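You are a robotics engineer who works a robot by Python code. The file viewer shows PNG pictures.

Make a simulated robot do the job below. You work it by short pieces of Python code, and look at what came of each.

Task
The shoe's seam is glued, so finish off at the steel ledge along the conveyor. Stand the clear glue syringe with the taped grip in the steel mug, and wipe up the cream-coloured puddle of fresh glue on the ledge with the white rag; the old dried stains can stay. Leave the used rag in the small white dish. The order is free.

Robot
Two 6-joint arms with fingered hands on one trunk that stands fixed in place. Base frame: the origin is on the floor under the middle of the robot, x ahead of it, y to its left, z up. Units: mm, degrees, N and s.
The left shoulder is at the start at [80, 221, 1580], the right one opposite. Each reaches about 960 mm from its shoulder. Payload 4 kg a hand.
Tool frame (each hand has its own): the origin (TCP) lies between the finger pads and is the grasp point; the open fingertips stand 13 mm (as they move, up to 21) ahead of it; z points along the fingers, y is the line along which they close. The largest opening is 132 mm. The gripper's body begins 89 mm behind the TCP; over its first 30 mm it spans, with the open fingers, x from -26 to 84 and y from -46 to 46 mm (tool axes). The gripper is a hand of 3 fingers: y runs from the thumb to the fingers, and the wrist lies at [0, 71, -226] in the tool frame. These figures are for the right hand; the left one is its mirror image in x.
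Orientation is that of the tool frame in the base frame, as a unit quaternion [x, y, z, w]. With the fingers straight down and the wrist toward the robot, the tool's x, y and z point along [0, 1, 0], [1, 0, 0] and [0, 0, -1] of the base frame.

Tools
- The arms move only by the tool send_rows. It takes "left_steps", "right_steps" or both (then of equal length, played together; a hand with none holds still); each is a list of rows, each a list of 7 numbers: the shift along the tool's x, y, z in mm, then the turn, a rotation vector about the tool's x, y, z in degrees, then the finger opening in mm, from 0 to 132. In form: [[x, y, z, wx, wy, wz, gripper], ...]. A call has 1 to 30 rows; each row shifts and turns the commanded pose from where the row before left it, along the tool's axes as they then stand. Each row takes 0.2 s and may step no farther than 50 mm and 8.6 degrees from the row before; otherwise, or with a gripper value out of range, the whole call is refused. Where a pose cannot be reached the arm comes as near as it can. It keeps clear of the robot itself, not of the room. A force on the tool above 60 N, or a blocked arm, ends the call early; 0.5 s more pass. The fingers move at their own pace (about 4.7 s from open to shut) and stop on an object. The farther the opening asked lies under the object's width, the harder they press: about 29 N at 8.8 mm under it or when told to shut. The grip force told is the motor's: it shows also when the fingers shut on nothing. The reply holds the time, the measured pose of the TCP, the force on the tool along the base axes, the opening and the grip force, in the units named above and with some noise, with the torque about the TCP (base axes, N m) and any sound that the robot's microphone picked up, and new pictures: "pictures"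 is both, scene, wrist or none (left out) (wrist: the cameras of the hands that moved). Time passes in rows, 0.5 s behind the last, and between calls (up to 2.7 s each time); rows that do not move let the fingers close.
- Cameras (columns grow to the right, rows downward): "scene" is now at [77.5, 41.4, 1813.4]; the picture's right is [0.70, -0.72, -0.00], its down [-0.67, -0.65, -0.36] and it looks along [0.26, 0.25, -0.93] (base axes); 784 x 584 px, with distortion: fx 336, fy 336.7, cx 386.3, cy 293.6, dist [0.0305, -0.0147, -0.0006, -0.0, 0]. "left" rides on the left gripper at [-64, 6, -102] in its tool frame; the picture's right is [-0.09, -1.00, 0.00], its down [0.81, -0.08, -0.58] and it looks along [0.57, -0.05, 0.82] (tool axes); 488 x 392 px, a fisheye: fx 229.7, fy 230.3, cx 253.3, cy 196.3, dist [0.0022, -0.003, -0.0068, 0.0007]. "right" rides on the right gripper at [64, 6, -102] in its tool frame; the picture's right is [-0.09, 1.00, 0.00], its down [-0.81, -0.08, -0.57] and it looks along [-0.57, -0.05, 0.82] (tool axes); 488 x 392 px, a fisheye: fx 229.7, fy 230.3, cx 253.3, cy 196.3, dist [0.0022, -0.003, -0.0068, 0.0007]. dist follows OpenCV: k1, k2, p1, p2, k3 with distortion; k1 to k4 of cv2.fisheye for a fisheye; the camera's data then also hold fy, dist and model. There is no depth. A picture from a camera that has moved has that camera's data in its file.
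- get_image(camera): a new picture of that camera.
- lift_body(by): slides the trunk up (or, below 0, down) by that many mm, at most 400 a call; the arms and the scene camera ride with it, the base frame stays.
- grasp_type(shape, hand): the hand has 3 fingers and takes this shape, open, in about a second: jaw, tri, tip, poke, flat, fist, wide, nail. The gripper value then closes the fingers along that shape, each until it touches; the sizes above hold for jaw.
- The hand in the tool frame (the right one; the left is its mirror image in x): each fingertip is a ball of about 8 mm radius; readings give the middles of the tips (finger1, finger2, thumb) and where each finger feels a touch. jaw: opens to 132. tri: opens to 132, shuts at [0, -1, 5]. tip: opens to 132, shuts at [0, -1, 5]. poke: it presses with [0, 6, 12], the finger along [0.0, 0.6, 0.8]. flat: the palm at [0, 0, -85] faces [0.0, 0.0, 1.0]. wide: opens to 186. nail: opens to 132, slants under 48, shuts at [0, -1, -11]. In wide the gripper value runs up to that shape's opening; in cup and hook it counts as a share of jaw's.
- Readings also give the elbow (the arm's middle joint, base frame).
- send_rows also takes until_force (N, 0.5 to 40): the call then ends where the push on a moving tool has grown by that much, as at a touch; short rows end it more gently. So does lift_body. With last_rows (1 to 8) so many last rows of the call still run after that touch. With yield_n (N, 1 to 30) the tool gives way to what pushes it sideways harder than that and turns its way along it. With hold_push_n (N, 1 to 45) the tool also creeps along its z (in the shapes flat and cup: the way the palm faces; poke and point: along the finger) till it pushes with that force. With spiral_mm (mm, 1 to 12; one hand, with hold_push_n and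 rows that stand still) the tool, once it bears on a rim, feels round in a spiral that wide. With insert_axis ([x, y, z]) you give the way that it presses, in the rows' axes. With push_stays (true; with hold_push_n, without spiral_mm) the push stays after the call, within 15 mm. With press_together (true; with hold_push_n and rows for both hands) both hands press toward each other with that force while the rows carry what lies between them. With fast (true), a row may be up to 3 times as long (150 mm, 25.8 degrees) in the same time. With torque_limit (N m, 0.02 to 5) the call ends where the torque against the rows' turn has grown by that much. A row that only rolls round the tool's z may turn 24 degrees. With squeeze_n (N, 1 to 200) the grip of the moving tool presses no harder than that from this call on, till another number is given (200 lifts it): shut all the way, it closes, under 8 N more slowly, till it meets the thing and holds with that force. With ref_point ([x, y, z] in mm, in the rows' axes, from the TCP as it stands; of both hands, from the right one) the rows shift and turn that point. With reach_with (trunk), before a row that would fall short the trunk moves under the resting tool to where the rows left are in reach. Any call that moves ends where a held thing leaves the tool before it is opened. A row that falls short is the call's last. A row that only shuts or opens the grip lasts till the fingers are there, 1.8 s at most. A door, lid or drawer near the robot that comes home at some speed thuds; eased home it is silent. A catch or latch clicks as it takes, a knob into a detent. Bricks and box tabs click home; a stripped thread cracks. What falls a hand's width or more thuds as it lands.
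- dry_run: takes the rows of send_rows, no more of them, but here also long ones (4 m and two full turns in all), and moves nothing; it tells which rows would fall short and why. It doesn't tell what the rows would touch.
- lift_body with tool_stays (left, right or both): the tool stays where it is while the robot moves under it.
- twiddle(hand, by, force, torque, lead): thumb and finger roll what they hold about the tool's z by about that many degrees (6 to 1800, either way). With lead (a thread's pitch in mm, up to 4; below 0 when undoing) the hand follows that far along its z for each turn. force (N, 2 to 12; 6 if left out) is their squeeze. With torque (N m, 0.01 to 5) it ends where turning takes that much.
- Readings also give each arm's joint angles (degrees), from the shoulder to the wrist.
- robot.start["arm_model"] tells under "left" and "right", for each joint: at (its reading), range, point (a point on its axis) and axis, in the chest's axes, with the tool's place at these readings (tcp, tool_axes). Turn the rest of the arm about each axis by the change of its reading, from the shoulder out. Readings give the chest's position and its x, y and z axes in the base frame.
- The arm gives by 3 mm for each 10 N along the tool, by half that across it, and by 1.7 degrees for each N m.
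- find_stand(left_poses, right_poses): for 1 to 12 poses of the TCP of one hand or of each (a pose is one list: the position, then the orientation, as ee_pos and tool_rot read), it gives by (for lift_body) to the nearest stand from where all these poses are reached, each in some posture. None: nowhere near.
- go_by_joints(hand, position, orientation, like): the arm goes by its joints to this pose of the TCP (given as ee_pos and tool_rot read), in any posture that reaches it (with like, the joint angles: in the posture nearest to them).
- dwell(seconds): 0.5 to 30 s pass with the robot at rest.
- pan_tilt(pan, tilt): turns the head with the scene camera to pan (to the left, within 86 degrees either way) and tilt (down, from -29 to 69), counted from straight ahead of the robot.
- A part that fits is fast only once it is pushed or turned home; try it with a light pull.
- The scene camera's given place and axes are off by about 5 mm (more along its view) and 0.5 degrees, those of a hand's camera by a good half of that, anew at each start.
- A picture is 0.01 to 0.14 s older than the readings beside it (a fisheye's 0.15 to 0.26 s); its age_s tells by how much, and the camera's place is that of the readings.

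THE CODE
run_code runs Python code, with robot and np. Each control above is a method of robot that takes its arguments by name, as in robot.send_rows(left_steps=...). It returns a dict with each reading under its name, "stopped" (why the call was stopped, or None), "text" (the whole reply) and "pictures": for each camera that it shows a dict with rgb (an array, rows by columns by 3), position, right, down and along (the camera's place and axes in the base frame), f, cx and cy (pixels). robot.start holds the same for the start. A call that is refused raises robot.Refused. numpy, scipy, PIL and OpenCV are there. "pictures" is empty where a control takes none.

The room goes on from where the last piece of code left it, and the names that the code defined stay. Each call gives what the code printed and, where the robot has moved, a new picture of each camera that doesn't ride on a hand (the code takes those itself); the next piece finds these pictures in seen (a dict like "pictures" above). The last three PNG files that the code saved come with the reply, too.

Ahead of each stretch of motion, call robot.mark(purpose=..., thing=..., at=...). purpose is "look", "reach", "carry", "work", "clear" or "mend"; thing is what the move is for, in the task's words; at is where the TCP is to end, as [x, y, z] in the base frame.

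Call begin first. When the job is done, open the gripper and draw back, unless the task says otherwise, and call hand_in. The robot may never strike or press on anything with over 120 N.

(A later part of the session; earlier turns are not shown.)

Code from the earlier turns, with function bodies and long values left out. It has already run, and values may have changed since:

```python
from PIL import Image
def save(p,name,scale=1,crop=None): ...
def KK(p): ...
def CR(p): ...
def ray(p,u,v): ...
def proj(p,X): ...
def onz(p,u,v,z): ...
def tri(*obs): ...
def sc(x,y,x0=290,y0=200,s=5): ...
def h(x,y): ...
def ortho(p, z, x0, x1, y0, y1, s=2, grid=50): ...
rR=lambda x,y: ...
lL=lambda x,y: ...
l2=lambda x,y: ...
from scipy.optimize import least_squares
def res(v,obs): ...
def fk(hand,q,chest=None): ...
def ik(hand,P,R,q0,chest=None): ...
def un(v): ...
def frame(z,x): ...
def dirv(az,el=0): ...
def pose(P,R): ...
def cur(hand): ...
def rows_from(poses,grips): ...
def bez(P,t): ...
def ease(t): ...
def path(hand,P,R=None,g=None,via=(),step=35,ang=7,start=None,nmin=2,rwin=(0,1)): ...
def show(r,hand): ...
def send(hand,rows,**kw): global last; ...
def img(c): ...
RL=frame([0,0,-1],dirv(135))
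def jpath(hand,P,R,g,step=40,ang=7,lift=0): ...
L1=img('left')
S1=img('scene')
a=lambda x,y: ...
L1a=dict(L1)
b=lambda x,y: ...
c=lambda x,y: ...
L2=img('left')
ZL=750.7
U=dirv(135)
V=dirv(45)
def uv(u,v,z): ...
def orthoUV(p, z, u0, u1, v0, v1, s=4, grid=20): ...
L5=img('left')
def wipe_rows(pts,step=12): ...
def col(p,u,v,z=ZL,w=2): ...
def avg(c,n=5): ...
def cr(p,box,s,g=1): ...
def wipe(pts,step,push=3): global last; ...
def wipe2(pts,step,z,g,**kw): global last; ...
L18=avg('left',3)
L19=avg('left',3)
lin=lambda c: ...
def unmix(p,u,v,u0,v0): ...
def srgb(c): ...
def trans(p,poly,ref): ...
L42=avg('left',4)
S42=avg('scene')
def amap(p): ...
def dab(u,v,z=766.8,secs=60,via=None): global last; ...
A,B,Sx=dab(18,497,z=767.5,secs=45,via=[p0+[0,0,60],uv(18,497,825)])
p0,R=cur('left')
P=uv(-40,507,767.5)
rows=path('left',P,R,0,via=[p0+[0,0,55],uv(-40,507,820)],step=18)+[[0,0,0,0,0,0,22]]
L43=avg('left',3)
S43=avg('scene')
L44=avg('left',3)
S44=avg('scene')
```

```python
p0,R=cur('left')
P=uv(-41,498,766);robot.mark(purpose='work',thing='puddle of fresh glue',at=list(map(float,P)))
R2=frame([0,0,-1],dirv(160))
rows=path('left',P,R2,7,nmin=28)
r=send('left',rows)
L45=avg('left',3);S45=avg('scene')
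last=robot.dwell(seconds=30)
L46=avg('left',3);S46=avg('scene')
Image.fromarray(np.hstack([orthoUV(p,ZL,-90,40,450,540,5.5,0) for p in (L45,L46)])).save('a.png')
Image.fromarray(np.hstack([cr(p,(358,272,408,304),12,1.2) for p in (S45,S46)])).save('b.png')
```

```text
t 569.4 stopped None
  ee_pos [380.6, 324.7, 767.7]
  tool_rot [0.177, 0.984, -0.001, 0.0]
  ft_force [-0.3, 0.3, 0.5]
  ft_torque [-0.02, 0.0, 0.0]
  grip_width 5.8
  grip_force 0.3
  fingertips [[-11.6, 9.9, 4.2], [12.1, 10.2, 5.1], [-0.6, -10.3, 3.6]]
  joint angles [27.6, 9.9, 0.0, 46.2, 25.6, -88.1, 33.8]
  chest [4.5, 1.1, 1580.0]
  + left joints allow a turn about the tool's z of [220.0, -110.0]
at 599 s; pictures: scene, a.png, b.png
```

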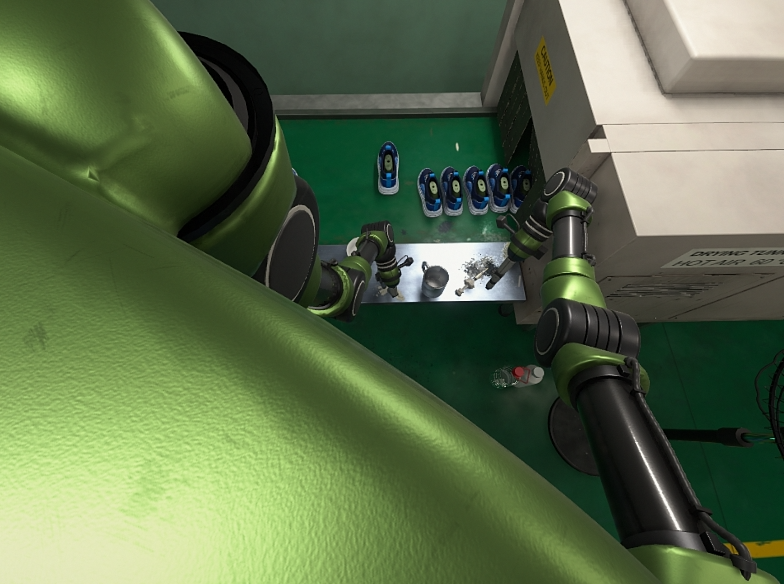

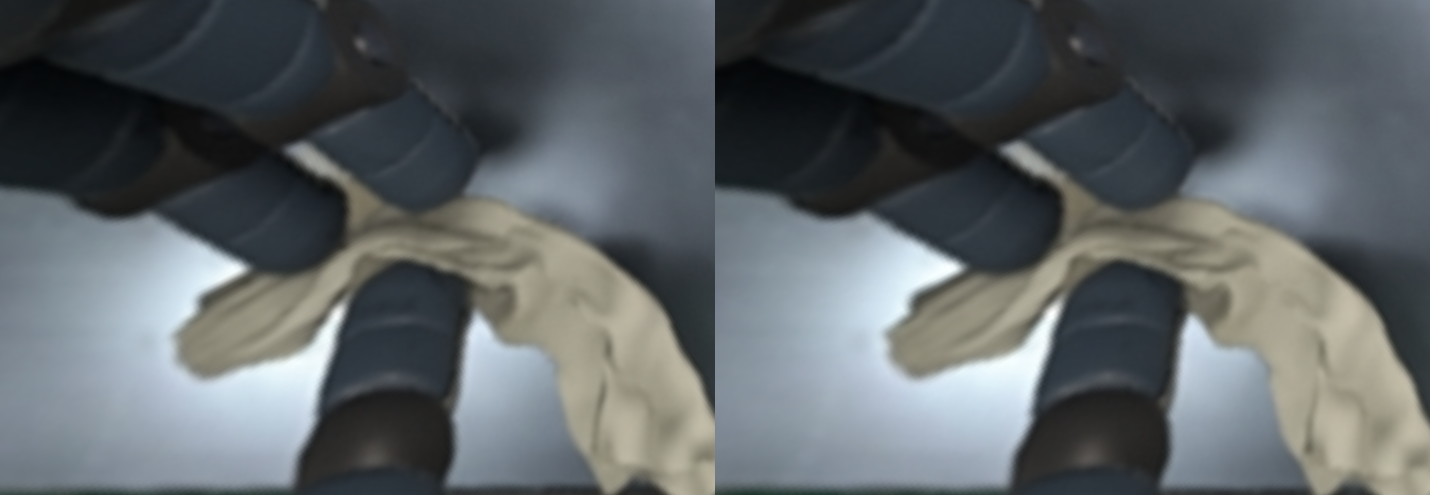

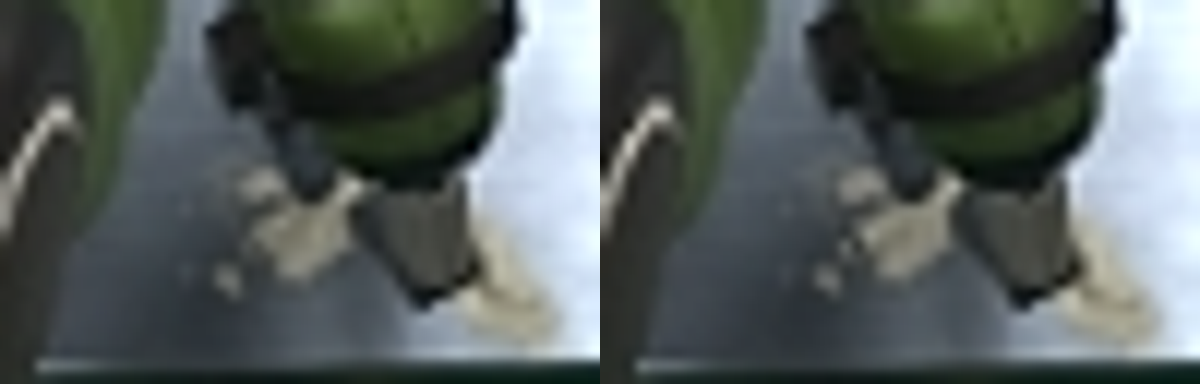

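```python
Image.fromarray(np.hstack([orthoUV(p,792,-20,120,560,700,3.6) for p in (L1a,L2,L42)])).save('a.png')
obs=[(L1,a(*q)) for q in [(247,210),(280,112),(365,72),(450,112),(488,205),(452,305),(360,347),(280,305)]]+[(L2,a(*q)) for q in [(180,70),(260,120),(305,220),(315,320),(285,430),(200,476),(110,440),(50,350)]]+[(L5,a(*q)) for q in [(70,292),(150,385),(200,510),(198,580),(160,609),(80,585)]]
r=least_squares(res,[410,480,800,45],args=(obs,));print(r.x,r.fun,r.x[:2]@U[:2],r.x[:2]@V[:2])
```

```text
[407.2 477.9 794.9  50.1] [ 0.   0.5 -0.9 -0.9  0.7 -0.3 -0.   0.7 -0.9 -0.3 -0.2 -0.2  0.1 -0.8
 -0.8 -1.7  1.1  2.1  0.6 -1.  -1.4  3.6] 49.992748887698134 625.8617993157145
at 599 s; pictures: a.png
```

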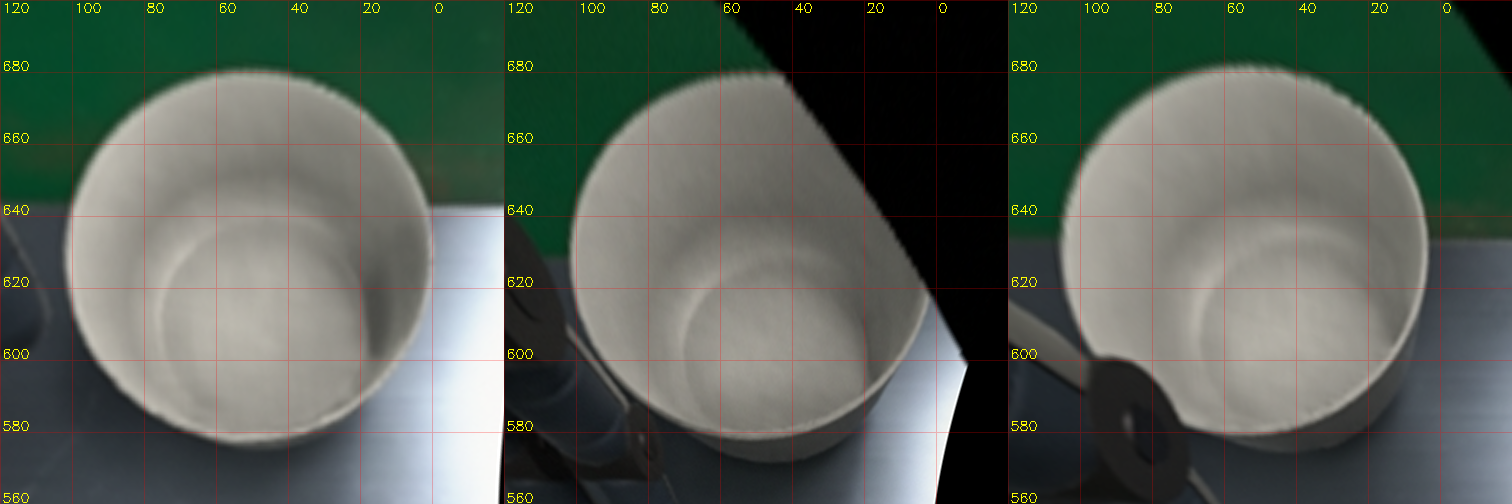

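```python
P=uv(68,648,832);robot.mark(purpose='carry',thing='white rag',at=list(map(float,P)))
p0,R=cur('left')
rows=[[0,0,0.5,0,0,0,0],[0,0,0,0,0,0,0],[0,0,0,0,0,0,0],[0,0,0,0,0,0,0]]
rows2=path('left',P,RL,0,via=[p0+[0,0,110],uv(20,560,865),uv(68,648,865)],step=28,start=(p0-[0,0,.5],R),rwin=(.15,.9))
print(len(rows2),robot.dry_run(left_steps=rows2)['text'])
r=send('left',rows,squeeze_n=4)
```

```text
13 left hand would fall short: row 13 (row 13: the arm is stretched; short by 3.0 mm and 0.0 degrees; the last pose is in reach with the trunk moved by -50.0 mm; with reach_with the robot looks for a place from which the rows are in reach)
left fingertips at the last pose, as now bent (base frame): [[424.0, 504.0, 827.0], [407.0, 521.0, 828.0], [401.0, 498.0, 828.0]]
t 600.9 stopped None
  ee_pos [380.7, 324.8, 767.6]
  tool_rot [0.176, 0.984, -0.001, 0.0]
  ft_force [0.0, -1.1, 0.4]
  ft_torque [0.0, 0.01, 0.0]
  grip_width 0.3
  grip_force 3.6
  fingertips [[-12.0, 6.6, 5.0], [12.4, 5.7, 4.5], [0.8, -6.8, 3.2]]
  joint angles [27.6, 9.9, 0.0, 46.1, 25.6, -88.1, 33.8]
  chest [4.6, 1.1, 1580.0]
  + left_mean force [-0.04, -0.09, 0.05]
  + right_mean force [-0.15, 0.06, 0.23]
  + left joints allow a turn about the tool's z of [220.0, -110.0]
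at 601 s; pictures: scene
```

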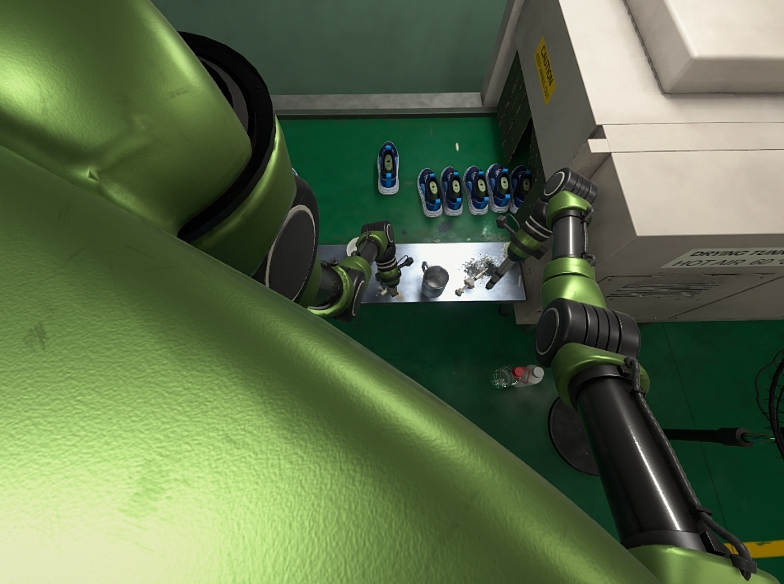

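```python
RD=frame(dirv(45,-78),dirv(135))
P=uv(66,642,838);robot.mark(purpose='carry',thing='white rag',at=list(map(float,P)))
p0,R=cur('left')
rows2=path('left',P,RD,0,via=[p0+[0,0,115],uv(20,560,875),uv(66,642,880)],step=28,rwin=(.15,.9))
d=robot.dry_run(left_steps=rows2)['text'];print(len(rows2),d)
if 'every row' in d:
    r=send('left',rows2)
    L47=avg('left',3);S47=avg('scene');save(L47,'l.png',2.5)
    Image.fromarray(np.hstack([orthoUV(p,ZL,-90,40,450,540,5.5,0) for p in (L42,L47)])).save('a.png')
    save(S47,'s.png',10,(330,225,420,310))
```

```text
12 every row is in reach
left fingertips at the last pose, as now bent (base frame): [[420.0, 497.0, 834.0], [402.0, 513.0, 834.0], [401.0, 495.0, 833.0]]
t 603.8 stopped None
  ee_pos [405.5, 499.2, 836.1]
  tool_rot [0.378, 0.92, 0.097, 0.04]
  ft_force [-0.3, 0.1, -0.7]
  ft_torque [0.0, -0.03, -0.01]
  grip_width 0.1
  grip_force 4.0
  fingertips [[-11.4, 5.6, 3.8], [12.4, 5.7, 4.5], [1.1, -5.3, 3.1]]
  joint angles [40.9, 16.2, 0.0, 53.2, 2.2, -97.1, 4.2]
  chest [4.8, 1.8, 1580.0]
  + left joints allow a turn about the tool's z of [170.0, -160.0]
at 604 s; pictures: scene, l.png, a.png, s.png
```

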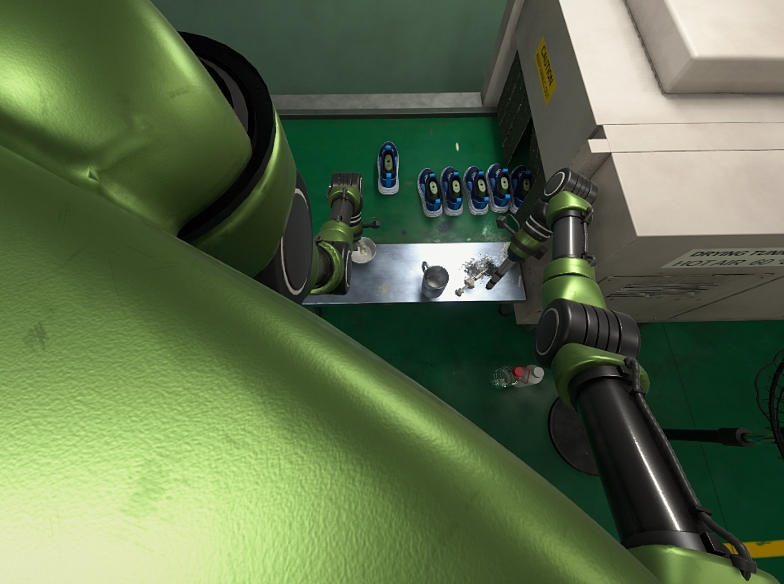

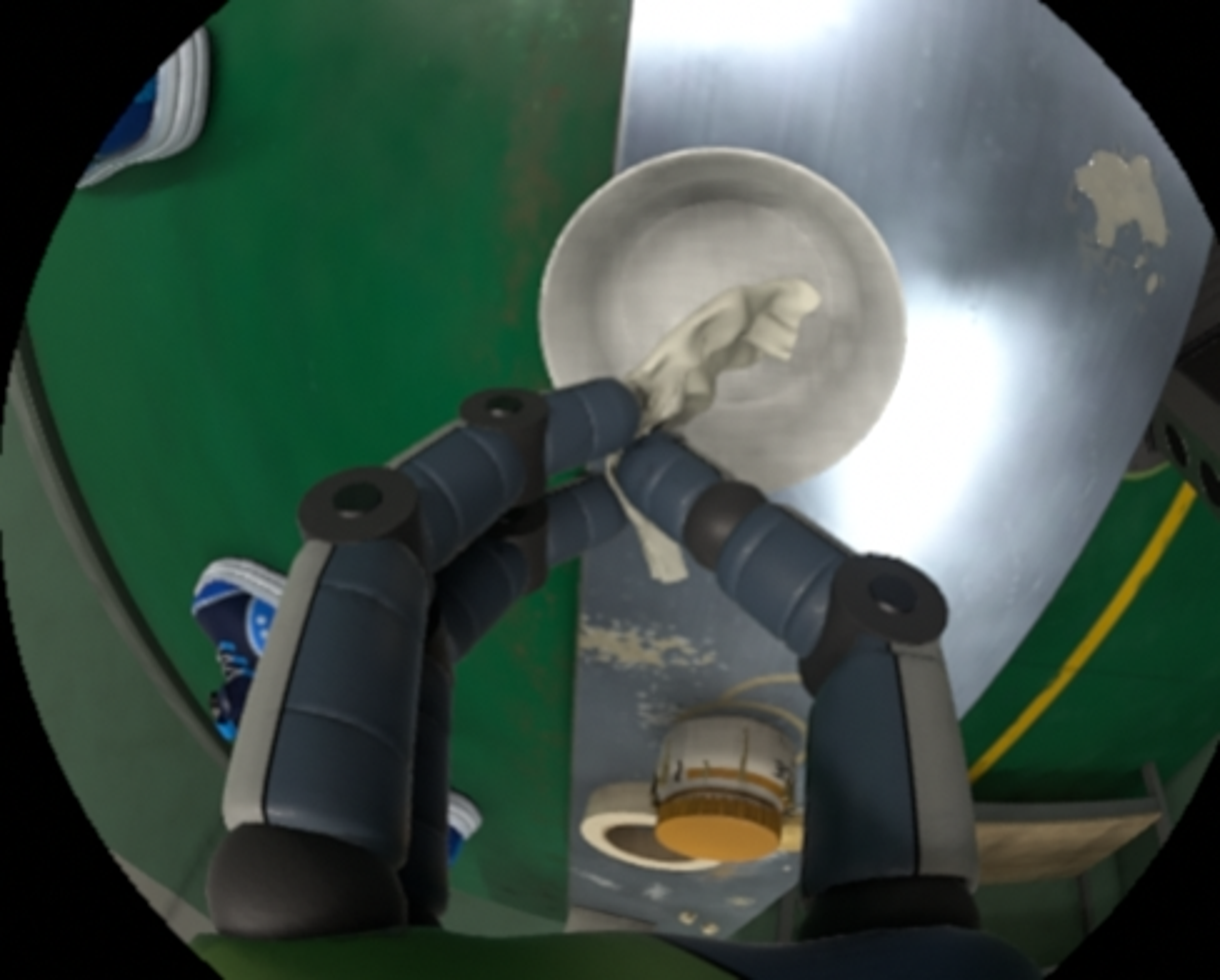

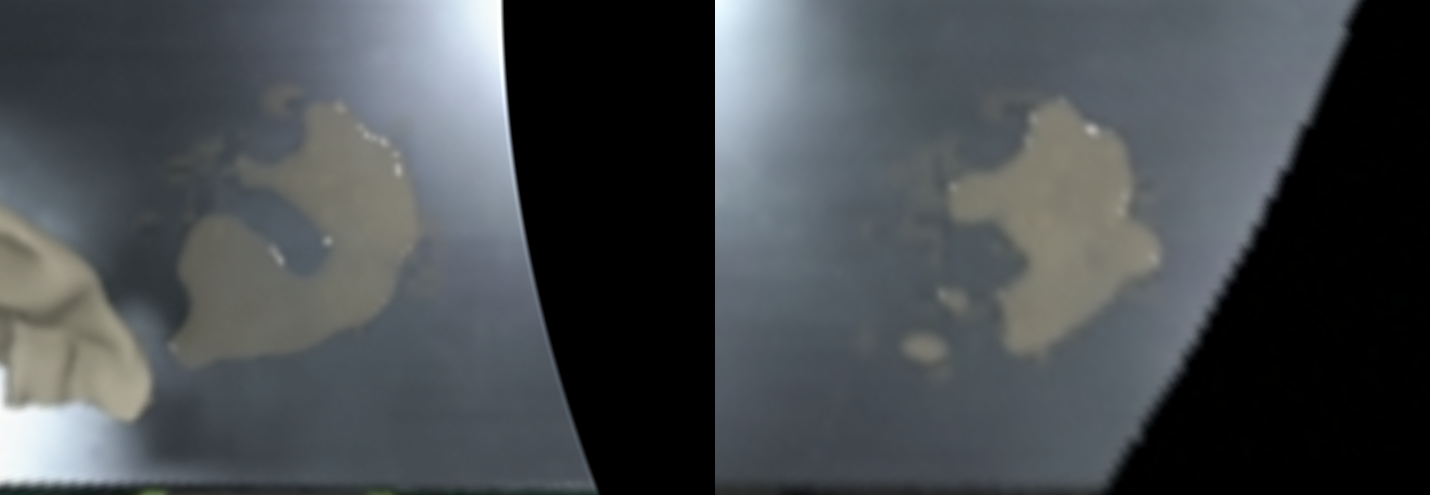

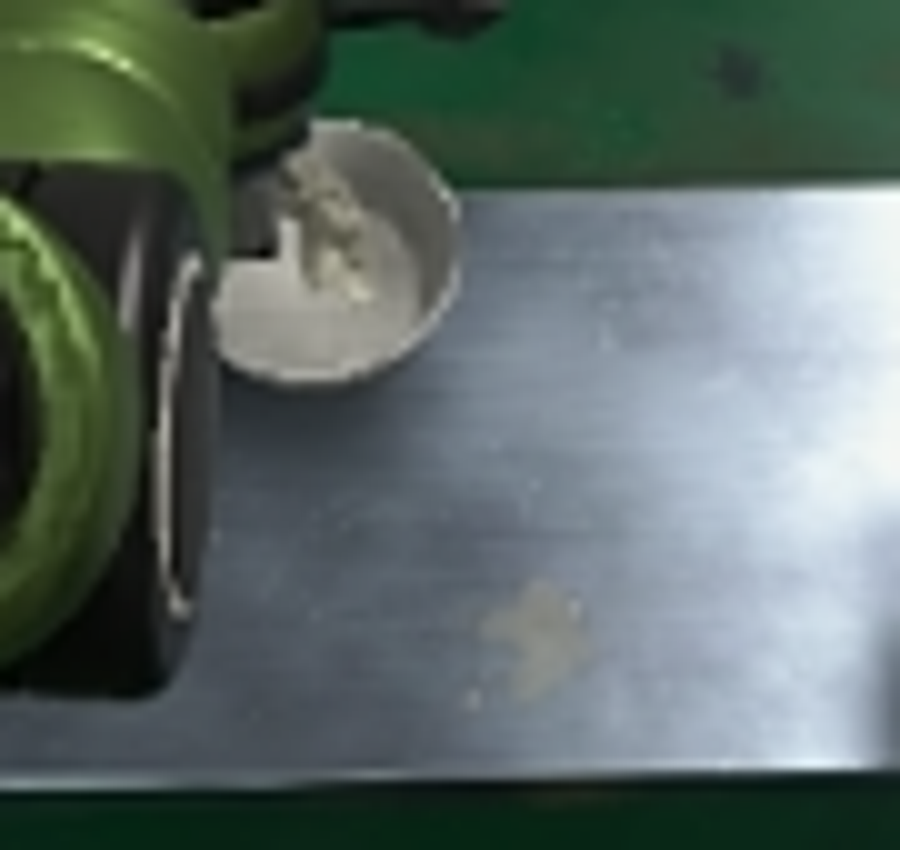

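```python
robot.mark(purpose='work',thing='white rag',at=list(map(float,P)))
r=send('left',[[0,0,0,0,0,0,0]],squeeze_n=200)
last=robot.dwell(seconds=12);show(last,'left')
L48=avg('left',4)
Image.fromarray(np.hstack([cr(p,(205,50,375,245),4,1.2) for p in (L47,L48)])).save('a.png')
```

```text
t 604.3 stopped None
  ee_pos [405.4, 499.1, 836.0]
  tool_rot [0.378, 0.92, 0.097, 0.04]
  ft_force [-0.1, 0.8, 0.3]
  ft_torque [0.0, 0.01, -0.03]
  grip_width 0.1
  grip_force 29.7
  fingertips [[-11.7, 5.1, 4.2], [11.9, 5.4, 4.6], [-0.5, -5.3, 2.2]]
  joint angles [40.9, 16.2, 0.0, 53.2, 2.2, -97.0, 4.2]
  chest [4.7, 1.7, 1580.0]
  + left_mean force [0.11, 0.32, -0.09]
  + right_mean force [0.1, 0.12, -0.39]
  + left joints allow a turn about the tool's z of [170.0, -160.0]
t 616.3 stopped None
  ee_pos [405.3, 499.0, 836.0]
  tool_rot [0.378, 0.92, 0.097, 0.04]
  ft_force [-1.0, 0.2, -0.6]
  ft_torque [0.01, 0.05, 0.01]
  grip_width 0.1
  grip_force 29.1
  fingertips [[-11.7, 5.1, 4.2], [11.9, 5.4, 4.6], [-0.5, -5.3, 2.2]]
  joint angles [40.9, 16.2, 0.0, 53.2, 2.2, -97.1, 4.3]
  chest [4.7, 1.7, 1580.0]
  + left_mean force [0.0, -0.02, -0.03]
  + right_mean force [-0.04, 0.06, -0.05]
at 616 s; pictures: scene, a.png
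```

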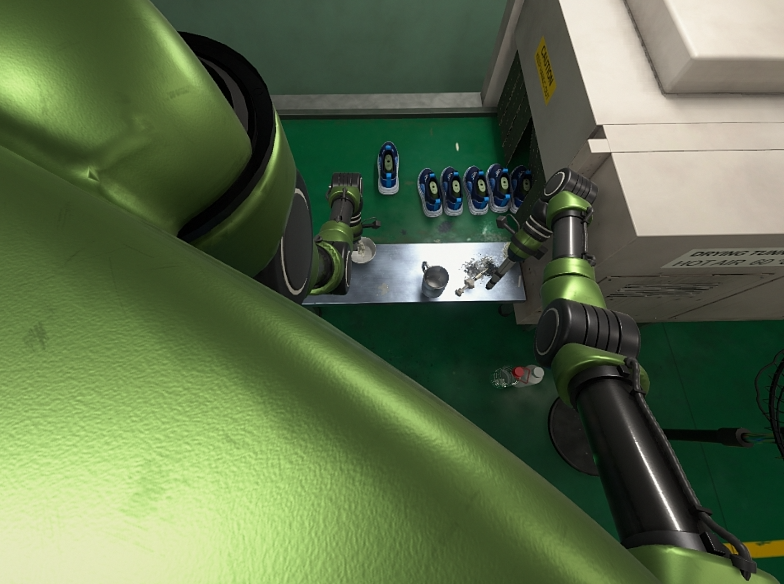

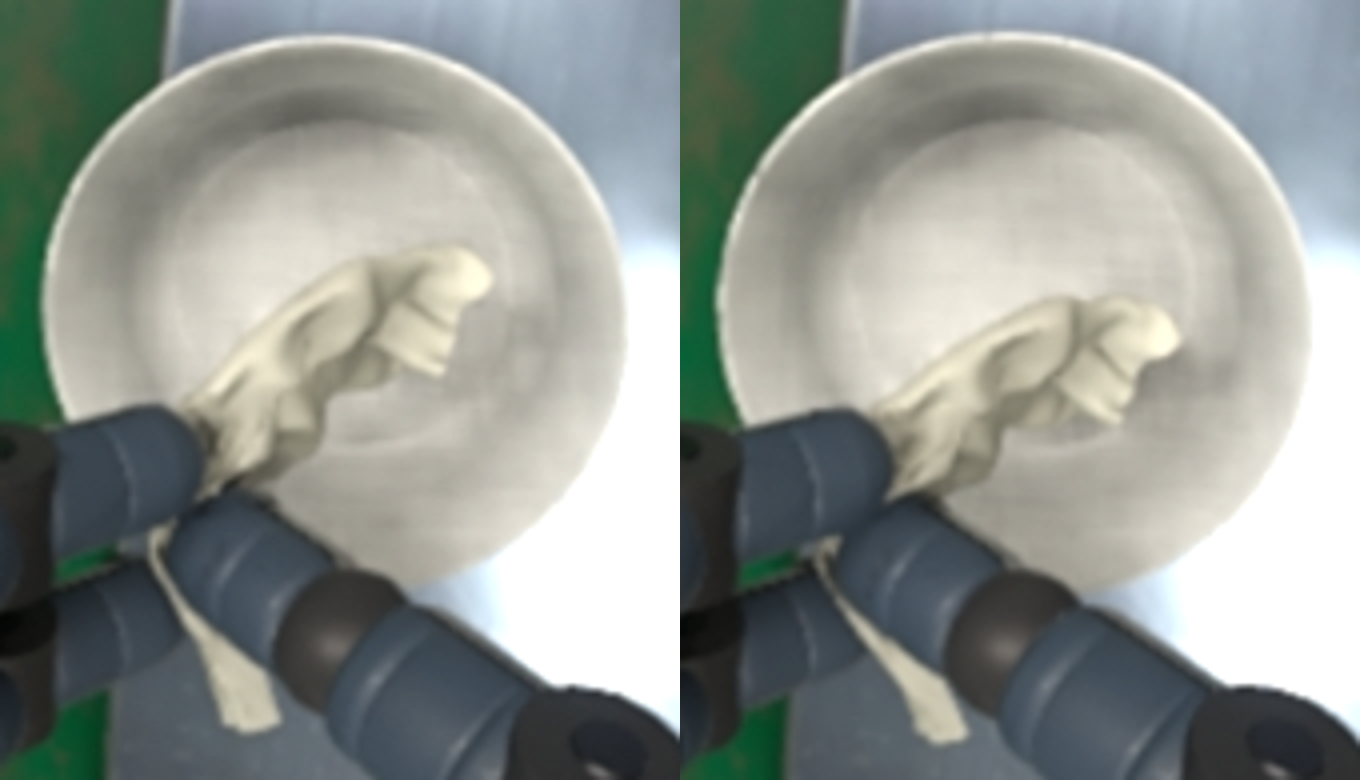

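```python
print(unmix(L47,-22,505,-22,535),[col(S47,u,v,762,1).round(0).tolist() for u,v in ((-22,505),(-22,540))])
P=uv(2,524,769);robot.mark(purpose='carry',thing='white rag',at=list(map(float,P)))
p0,R=cur('left')
rows2=path('left',P,RL,0,via=[p0+[0,0,50],uv(20,560,880),uv(2,520,850)],step=28,rwin=(.1,.8))
d=robot.dry_run(left_steps=rows2)['text'];print(len(rows2),d)
if 'every row' in d:
    r=send('left',rows2+[[0,0,0,0,0,0,20],[0,0,-8,0,0,0,20],[0,0,-10,0,0,0,20]],squeeze_n=10)
    L49=avg('left',3);save(L49,'l.png',2.5)
    Image.fromarray(orthoUV(L49,756,-70,70,450,560,5)).save('a.png')
```

```text
[0.179, 0.045] [[137.0, 141.0, 136.0], [115.0, 124.0, 137.0]]
10 every row is in reach
left fingertips at the last pose, as now bent (base frame): [[382.0, 368.0, 766.0], [365.0, 385.0, 766.0], [366.0, 369.0, 768.0]]
t 620.0 stopped None
  ee_pos [369.5, 373.6, 787.9]
  tool_rot [0.382, 0.924, 0.002, -0.001]
  ft_force [1.4, 0.0, -0.7]
  ft_torque [0.01, 0.0, 0.0]
  grip_width 21.9
  grip_force 0.0
  fingertips [[-12.4, 17.4, 4.7], [11.7, 18.3, 4.8], [0.2, -19.0, 3.9]]
  joint angles [30.9, 12.2, 0.0, 47.1, 9.0, -98.0, 12.4]
  chest [4.3, 1.1, 1580.0]
  + left joints allow a turn about the tool's z of [180.0, -150.0]
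at 620 s; pictures: scene, l.png, a.png
```

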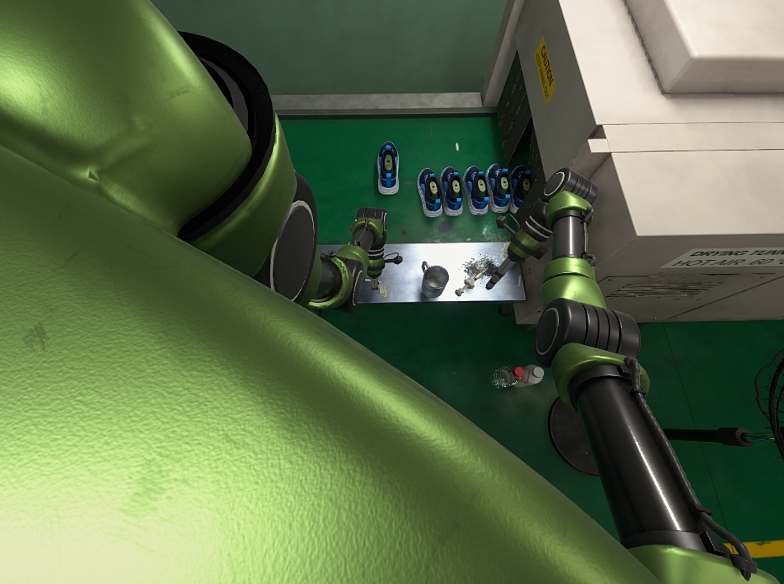

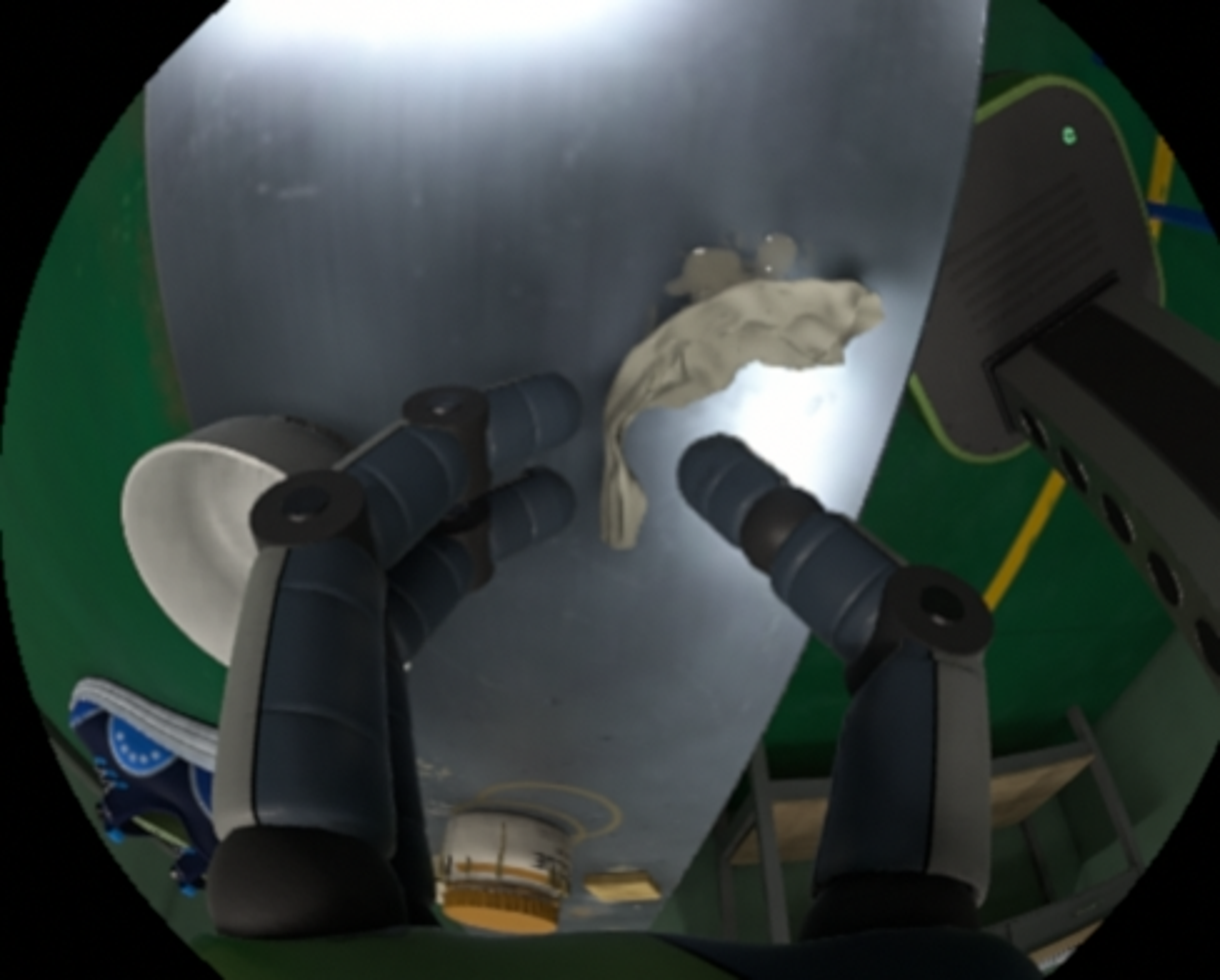

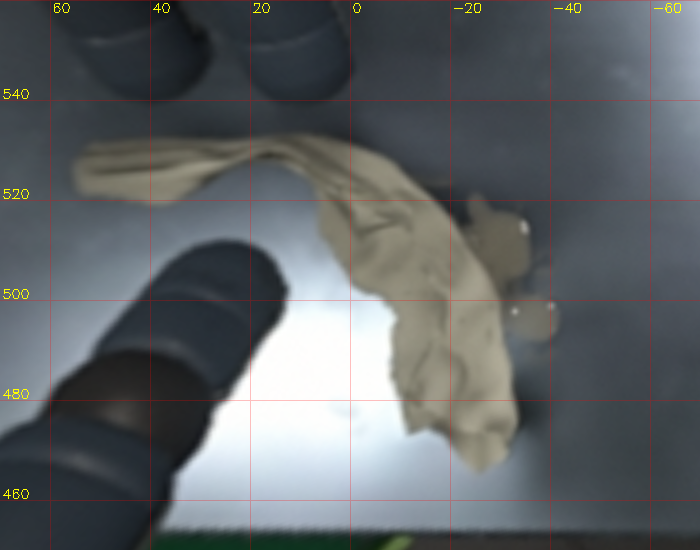

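```python
R3=frame([0,0,-1],dirv(75))
P=uv(-16,500,769);robot.mark(purpose='work',thing='puddle of fresh glue',at=list(map(float,P)))
rows2=path('left',P,R3,0,via=[uv(-16,500,792),uv(-16,500,788)],step=14,ang=8.3,rwin=(0,.75))
d=robot.dry_run(left_steps=rows2)['text'];print(len(rows2),d)
if 'every row' in d:
    r=send('left',rows2)
    r=send('left',[[0,0,2,0,0,0,0],[0,0,1,0,0,0,0],[0,0,0,0,0,0,0]]+wipe_rows([(-38,503),(0,497),(-36,499)],4),hold_push_n=12)
    wipe([(-4,505),(-36,505),(-30,497),(24,498)],4,12)
    L50=avg('left',3);save(L50,'l.png',2.5);S50=avg('scene')
    Image.fromarray(np.hstack([orthoUV(p,ZL,-80,50,450,540,5.5,0) for p in (L47,L50)])).save('a.png')
    Image.fromarray(np.hstack([cr(p,(358,272,408,304),12,1.2) for p in (S47,S50)])).save('b.png')
```

```text
12 every row is in reach
left fingertips at the last pose, as now bent (base frame): [[379.0, 325.0, 764.0], [386.0, 348.0, 764.0], [347.0, 346.0, 765.0]]
t 623.0 stopped None
  ee_pos [363.3, 342.8, 769.6]
  tool_rot [0.794, 0.608, 0.0, 0.002]
  ft_force [0.4, -0.7, 0.1]
  ft_torque [0.03, 0.0, 0.01]
  grip_width 0.1
  grip_force 9.9
  fingertips [[-12.5, 3.6, 5.3], [11.2, 4.6, 3.2], [0.0, -3.7, 3.6]]
  joint angles [16.3, 9.3, 0.0, 47.6, -19.5, -92.0, -25.9]
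  chest [4.7, 0.9, 1580.0]
  + left joints allow a turn about the tool's z of [130.0, -200.0]
t 629.4 stopped None
  ee_pos [379.1, 327.9, 764.1]
  tool_rot [0.793, 0.609, 0.001, 0.0]
  ft_force [-3.0, 2.8, 10.2]
  ft_torque [0.02, 0.08, -0.03]
  grip_width 0.1
  grip_force 9.6
  fingertips [[-12.2, 2.2, 3.8], [11.7, 2.7, 3.7], [0.0, -3.7, 3.6]]
  joint angles [13.6, 13.0, 0.0, 40.8, -18.0, -90.0, -22.7]
  chest [2.4, 2.0, 1579.6]
  + left joints allow a turn about the tool's z of [130.0, -200.0]
34
633.3 None -36.0 506.1 763.2 [-2.6, 4.0, 14.3] None
637.2 None 20.7 499.7 763.3 [3.0, -2.4, 12.4] None
at 637 s; pictures: scene, l.png, a.png, b.png
```

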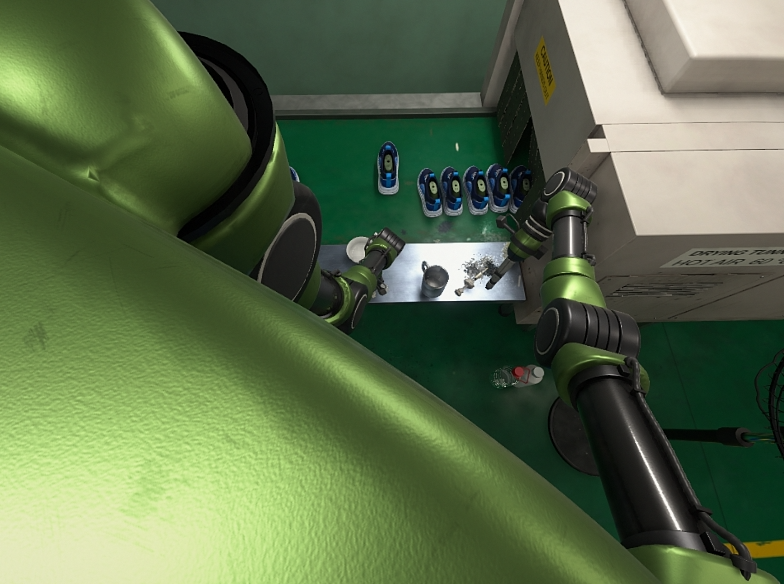

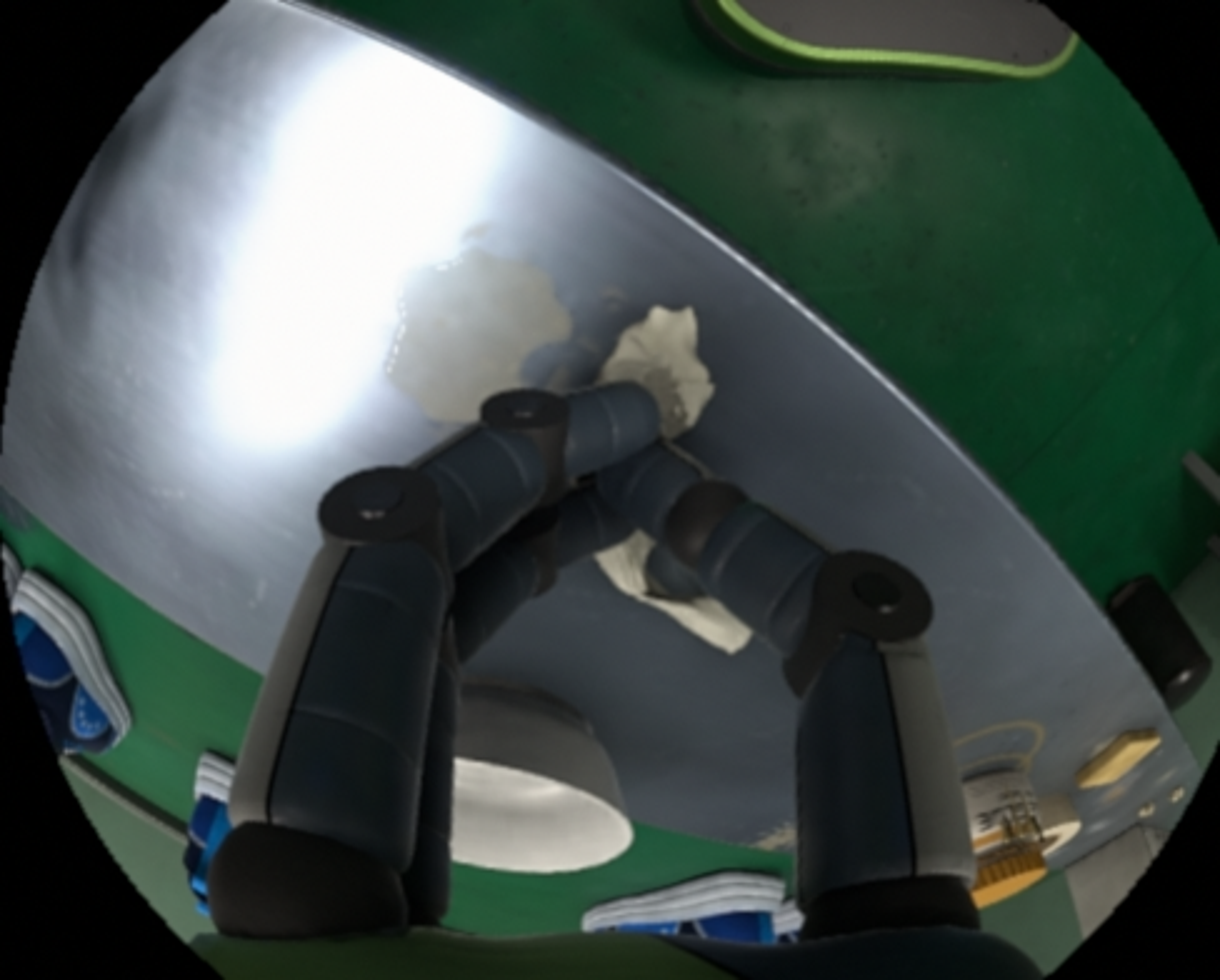

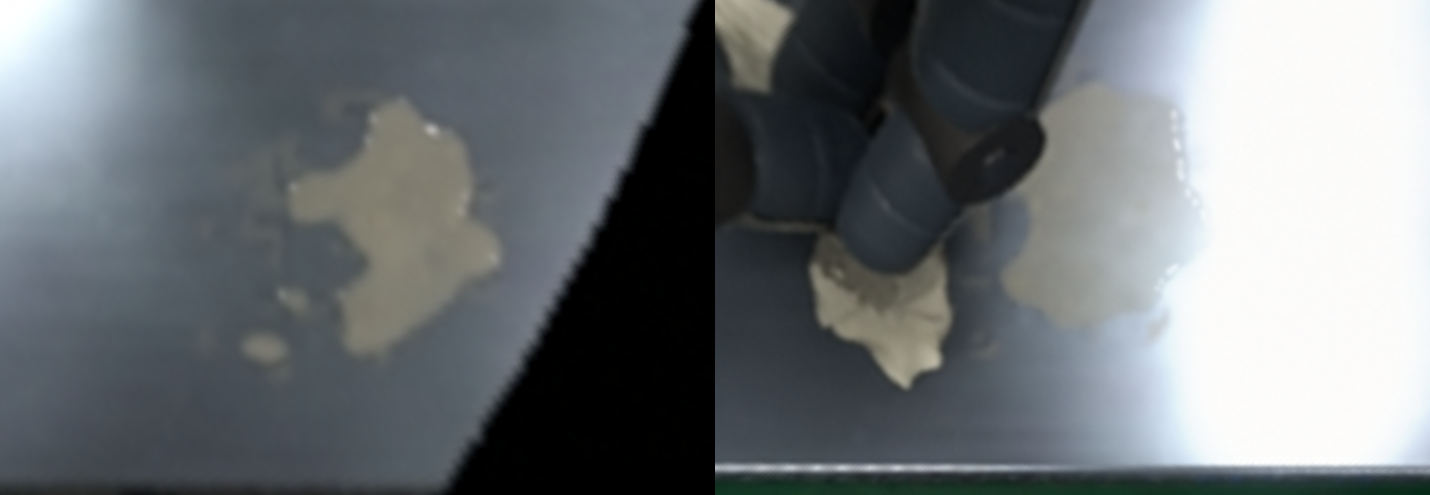

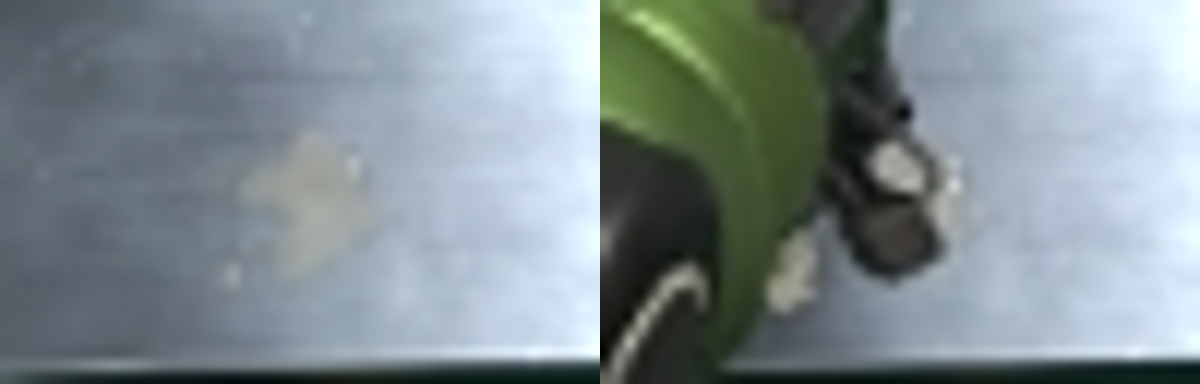

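```python
S50=avg('scene',8)
Image.fromarray(np.hstack([cr(p,(340,230,385,272),14,1.3) for p in (S1,S50)])).save('b.png')
print(unmix(L50,-15,490,-8,470),unmix(L50,-15,508,-8,470))
print(proj(S50,uv(66,640,760)))
```

```text
[0.16, 0.129] [0.162, 0.115]
[[358.5 253.9]]
at 637 s; pictures: b.png
```

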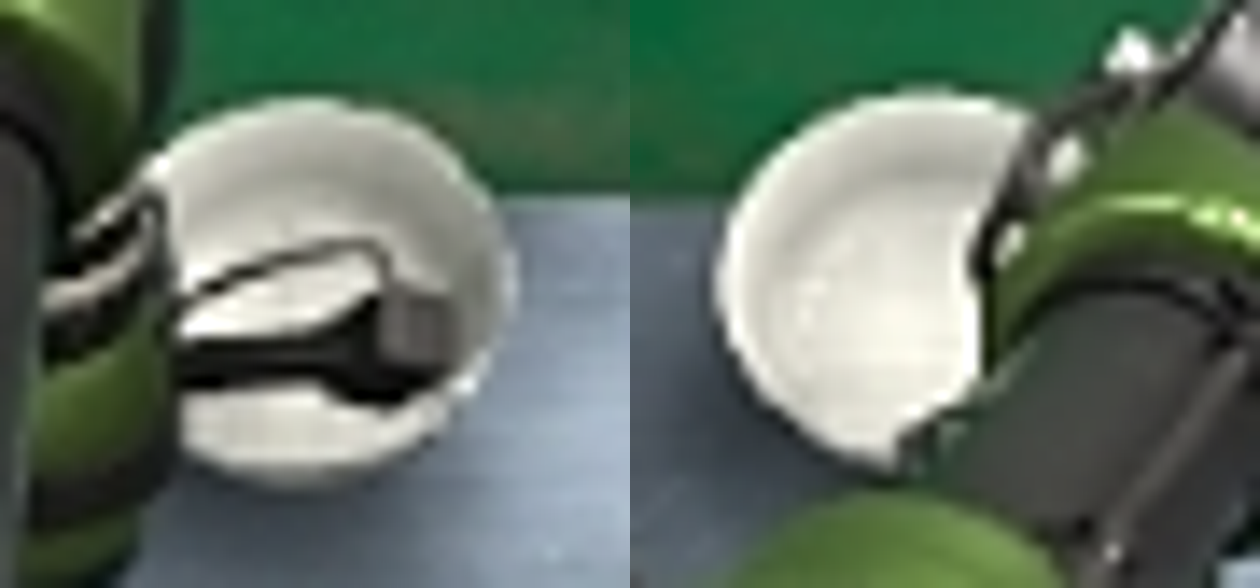

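```python
for n,p,uvs in (('19',L19,[(-3,512,-3,535),(-10,495,-10,535)]),('18',L18,[(-3,512,-3,535),(-10,495,-10,535)]),('50',L50,[(-12,487,-3,465),(-14,505,-3,465),(-22,495,-15,465)])):
    rg=lin(p['rgb'][133:143,258:270].reshape(-1,3).mean(0))
    print(n,np.round(rg,3).tolist(),[unmix(p,*q) for q in uvs],[round(unmix(p,*q)[0]/rg[0],2) for q in uvs])
Image.fromarray(cr(L50,(140,80,310,200),8,1.0)).save('a.png')
```

```text
19 [0.206, 0.194, 0.142] [[0.124, 0.03], [0.13, 0.045]] [np.float64(0.6), np.float64(0.63)]
18 [0.184, 0.174, 0.127] [[0.116, 0.043], [0.125, 0.051]] [np.float64(0.63), np.float64(0.68)]
50 [0.255, 0.239, 0.173] [[0.155, 0.105], [0.173, 0.104], [0.149, 0.249]] [np.float64(0.61), np.float64(0.68), np.float64(0.58)]
at 637 s; pictures: a.png
```

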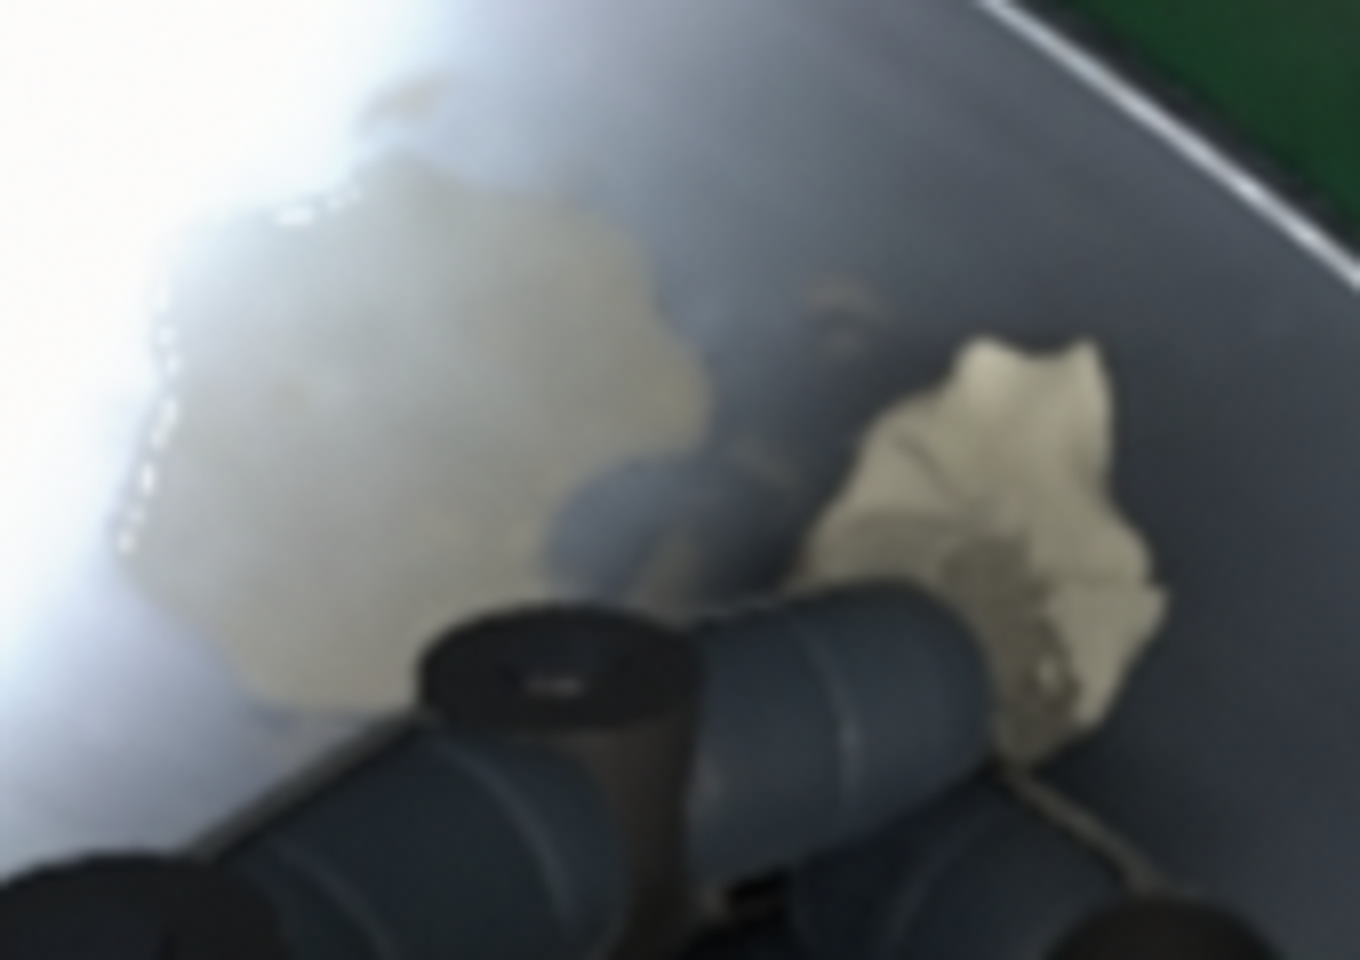

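```python
robot.mark(purpose='work',thing='white rag',at=list(map(float,uv(21,500,762))))
r=send('left',[[0,0,0,0,0,0,0]]*30,hold_push_n=30)
L51=avg('left',3)
r=send('left',[[0,0,0,0,0,0,0]]*10,hold_push_n=1.5)
wipe([(-20,500)],4,1.5)
L52=avg('left',3)
Image.fromarray(np.hstack([cr(p,(150,80,370,270),3,1.3) for p in (L51,L52)])).save('a.png')
Image.fromarray(orthoUV(L52,ZL,-70,70,450,560,5)).save('b.png')
```

```text
t 643.3 stopped None
  ee_pos [339.9, 368.0, 762.3]
  tool_rot [0.794, 0.608, 0.003, 0.004]
  ft_force [-0.4, -4.7, 28.8]
  ft_torque [-0.06, -0.01, 0.0]
  grip_width 0.1
  grip_force 9.9
  fingertips [[-12.2, 2.2, 3.8], [12.3, 2.7, 3.3], [-0.2, -1.9, 2.4]]
  joint angles [21.9, 7.7, 0.0, 48.1, -22.5, -89.1, -29.8]
  chest [2.7, -1.4, 1580.3]
  + left_mean force [0.61, -4.26, 29.17]
  + right_mean force [0.07, -0.02, -0.03]
  + left joints allow a turn about the tool's z of [120.0, -210.0]
t 645.5 stopped None
  ee_pos [335.4, 368.6, 763.8]
  tool_rot [0.794, 0.608, 0.001, 0.003]
  ft_force [0.0, 1.1, 1.2]
  ft_torque [-0.02, 0.01, 0.01]
  grip_width 0.1
  grip_force 9.9
  fingertips [[-12.2, 2.2, 3.8], [12.1, 4.6, 4.4], [-0.3, -2.2, 2.0]]
  joint angles [21.9, 6.6, 0.0, 50.0, -22.6, -90.1, -30.2]
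  chest [3.2, 2.0, 1579.8]
  + left_mean force [0.85, -0.99, 5.89]
  + right_mean force [0.11, 0.1, -0.17]
  + left joints allow a turn about the tool's z of [120.0, -210.0]
11
648.2 None -17.6 501.6 764.4 [-1.1, -0.4, 3.3] None
at 648 s; pictures: scene, a.png, b.png
```

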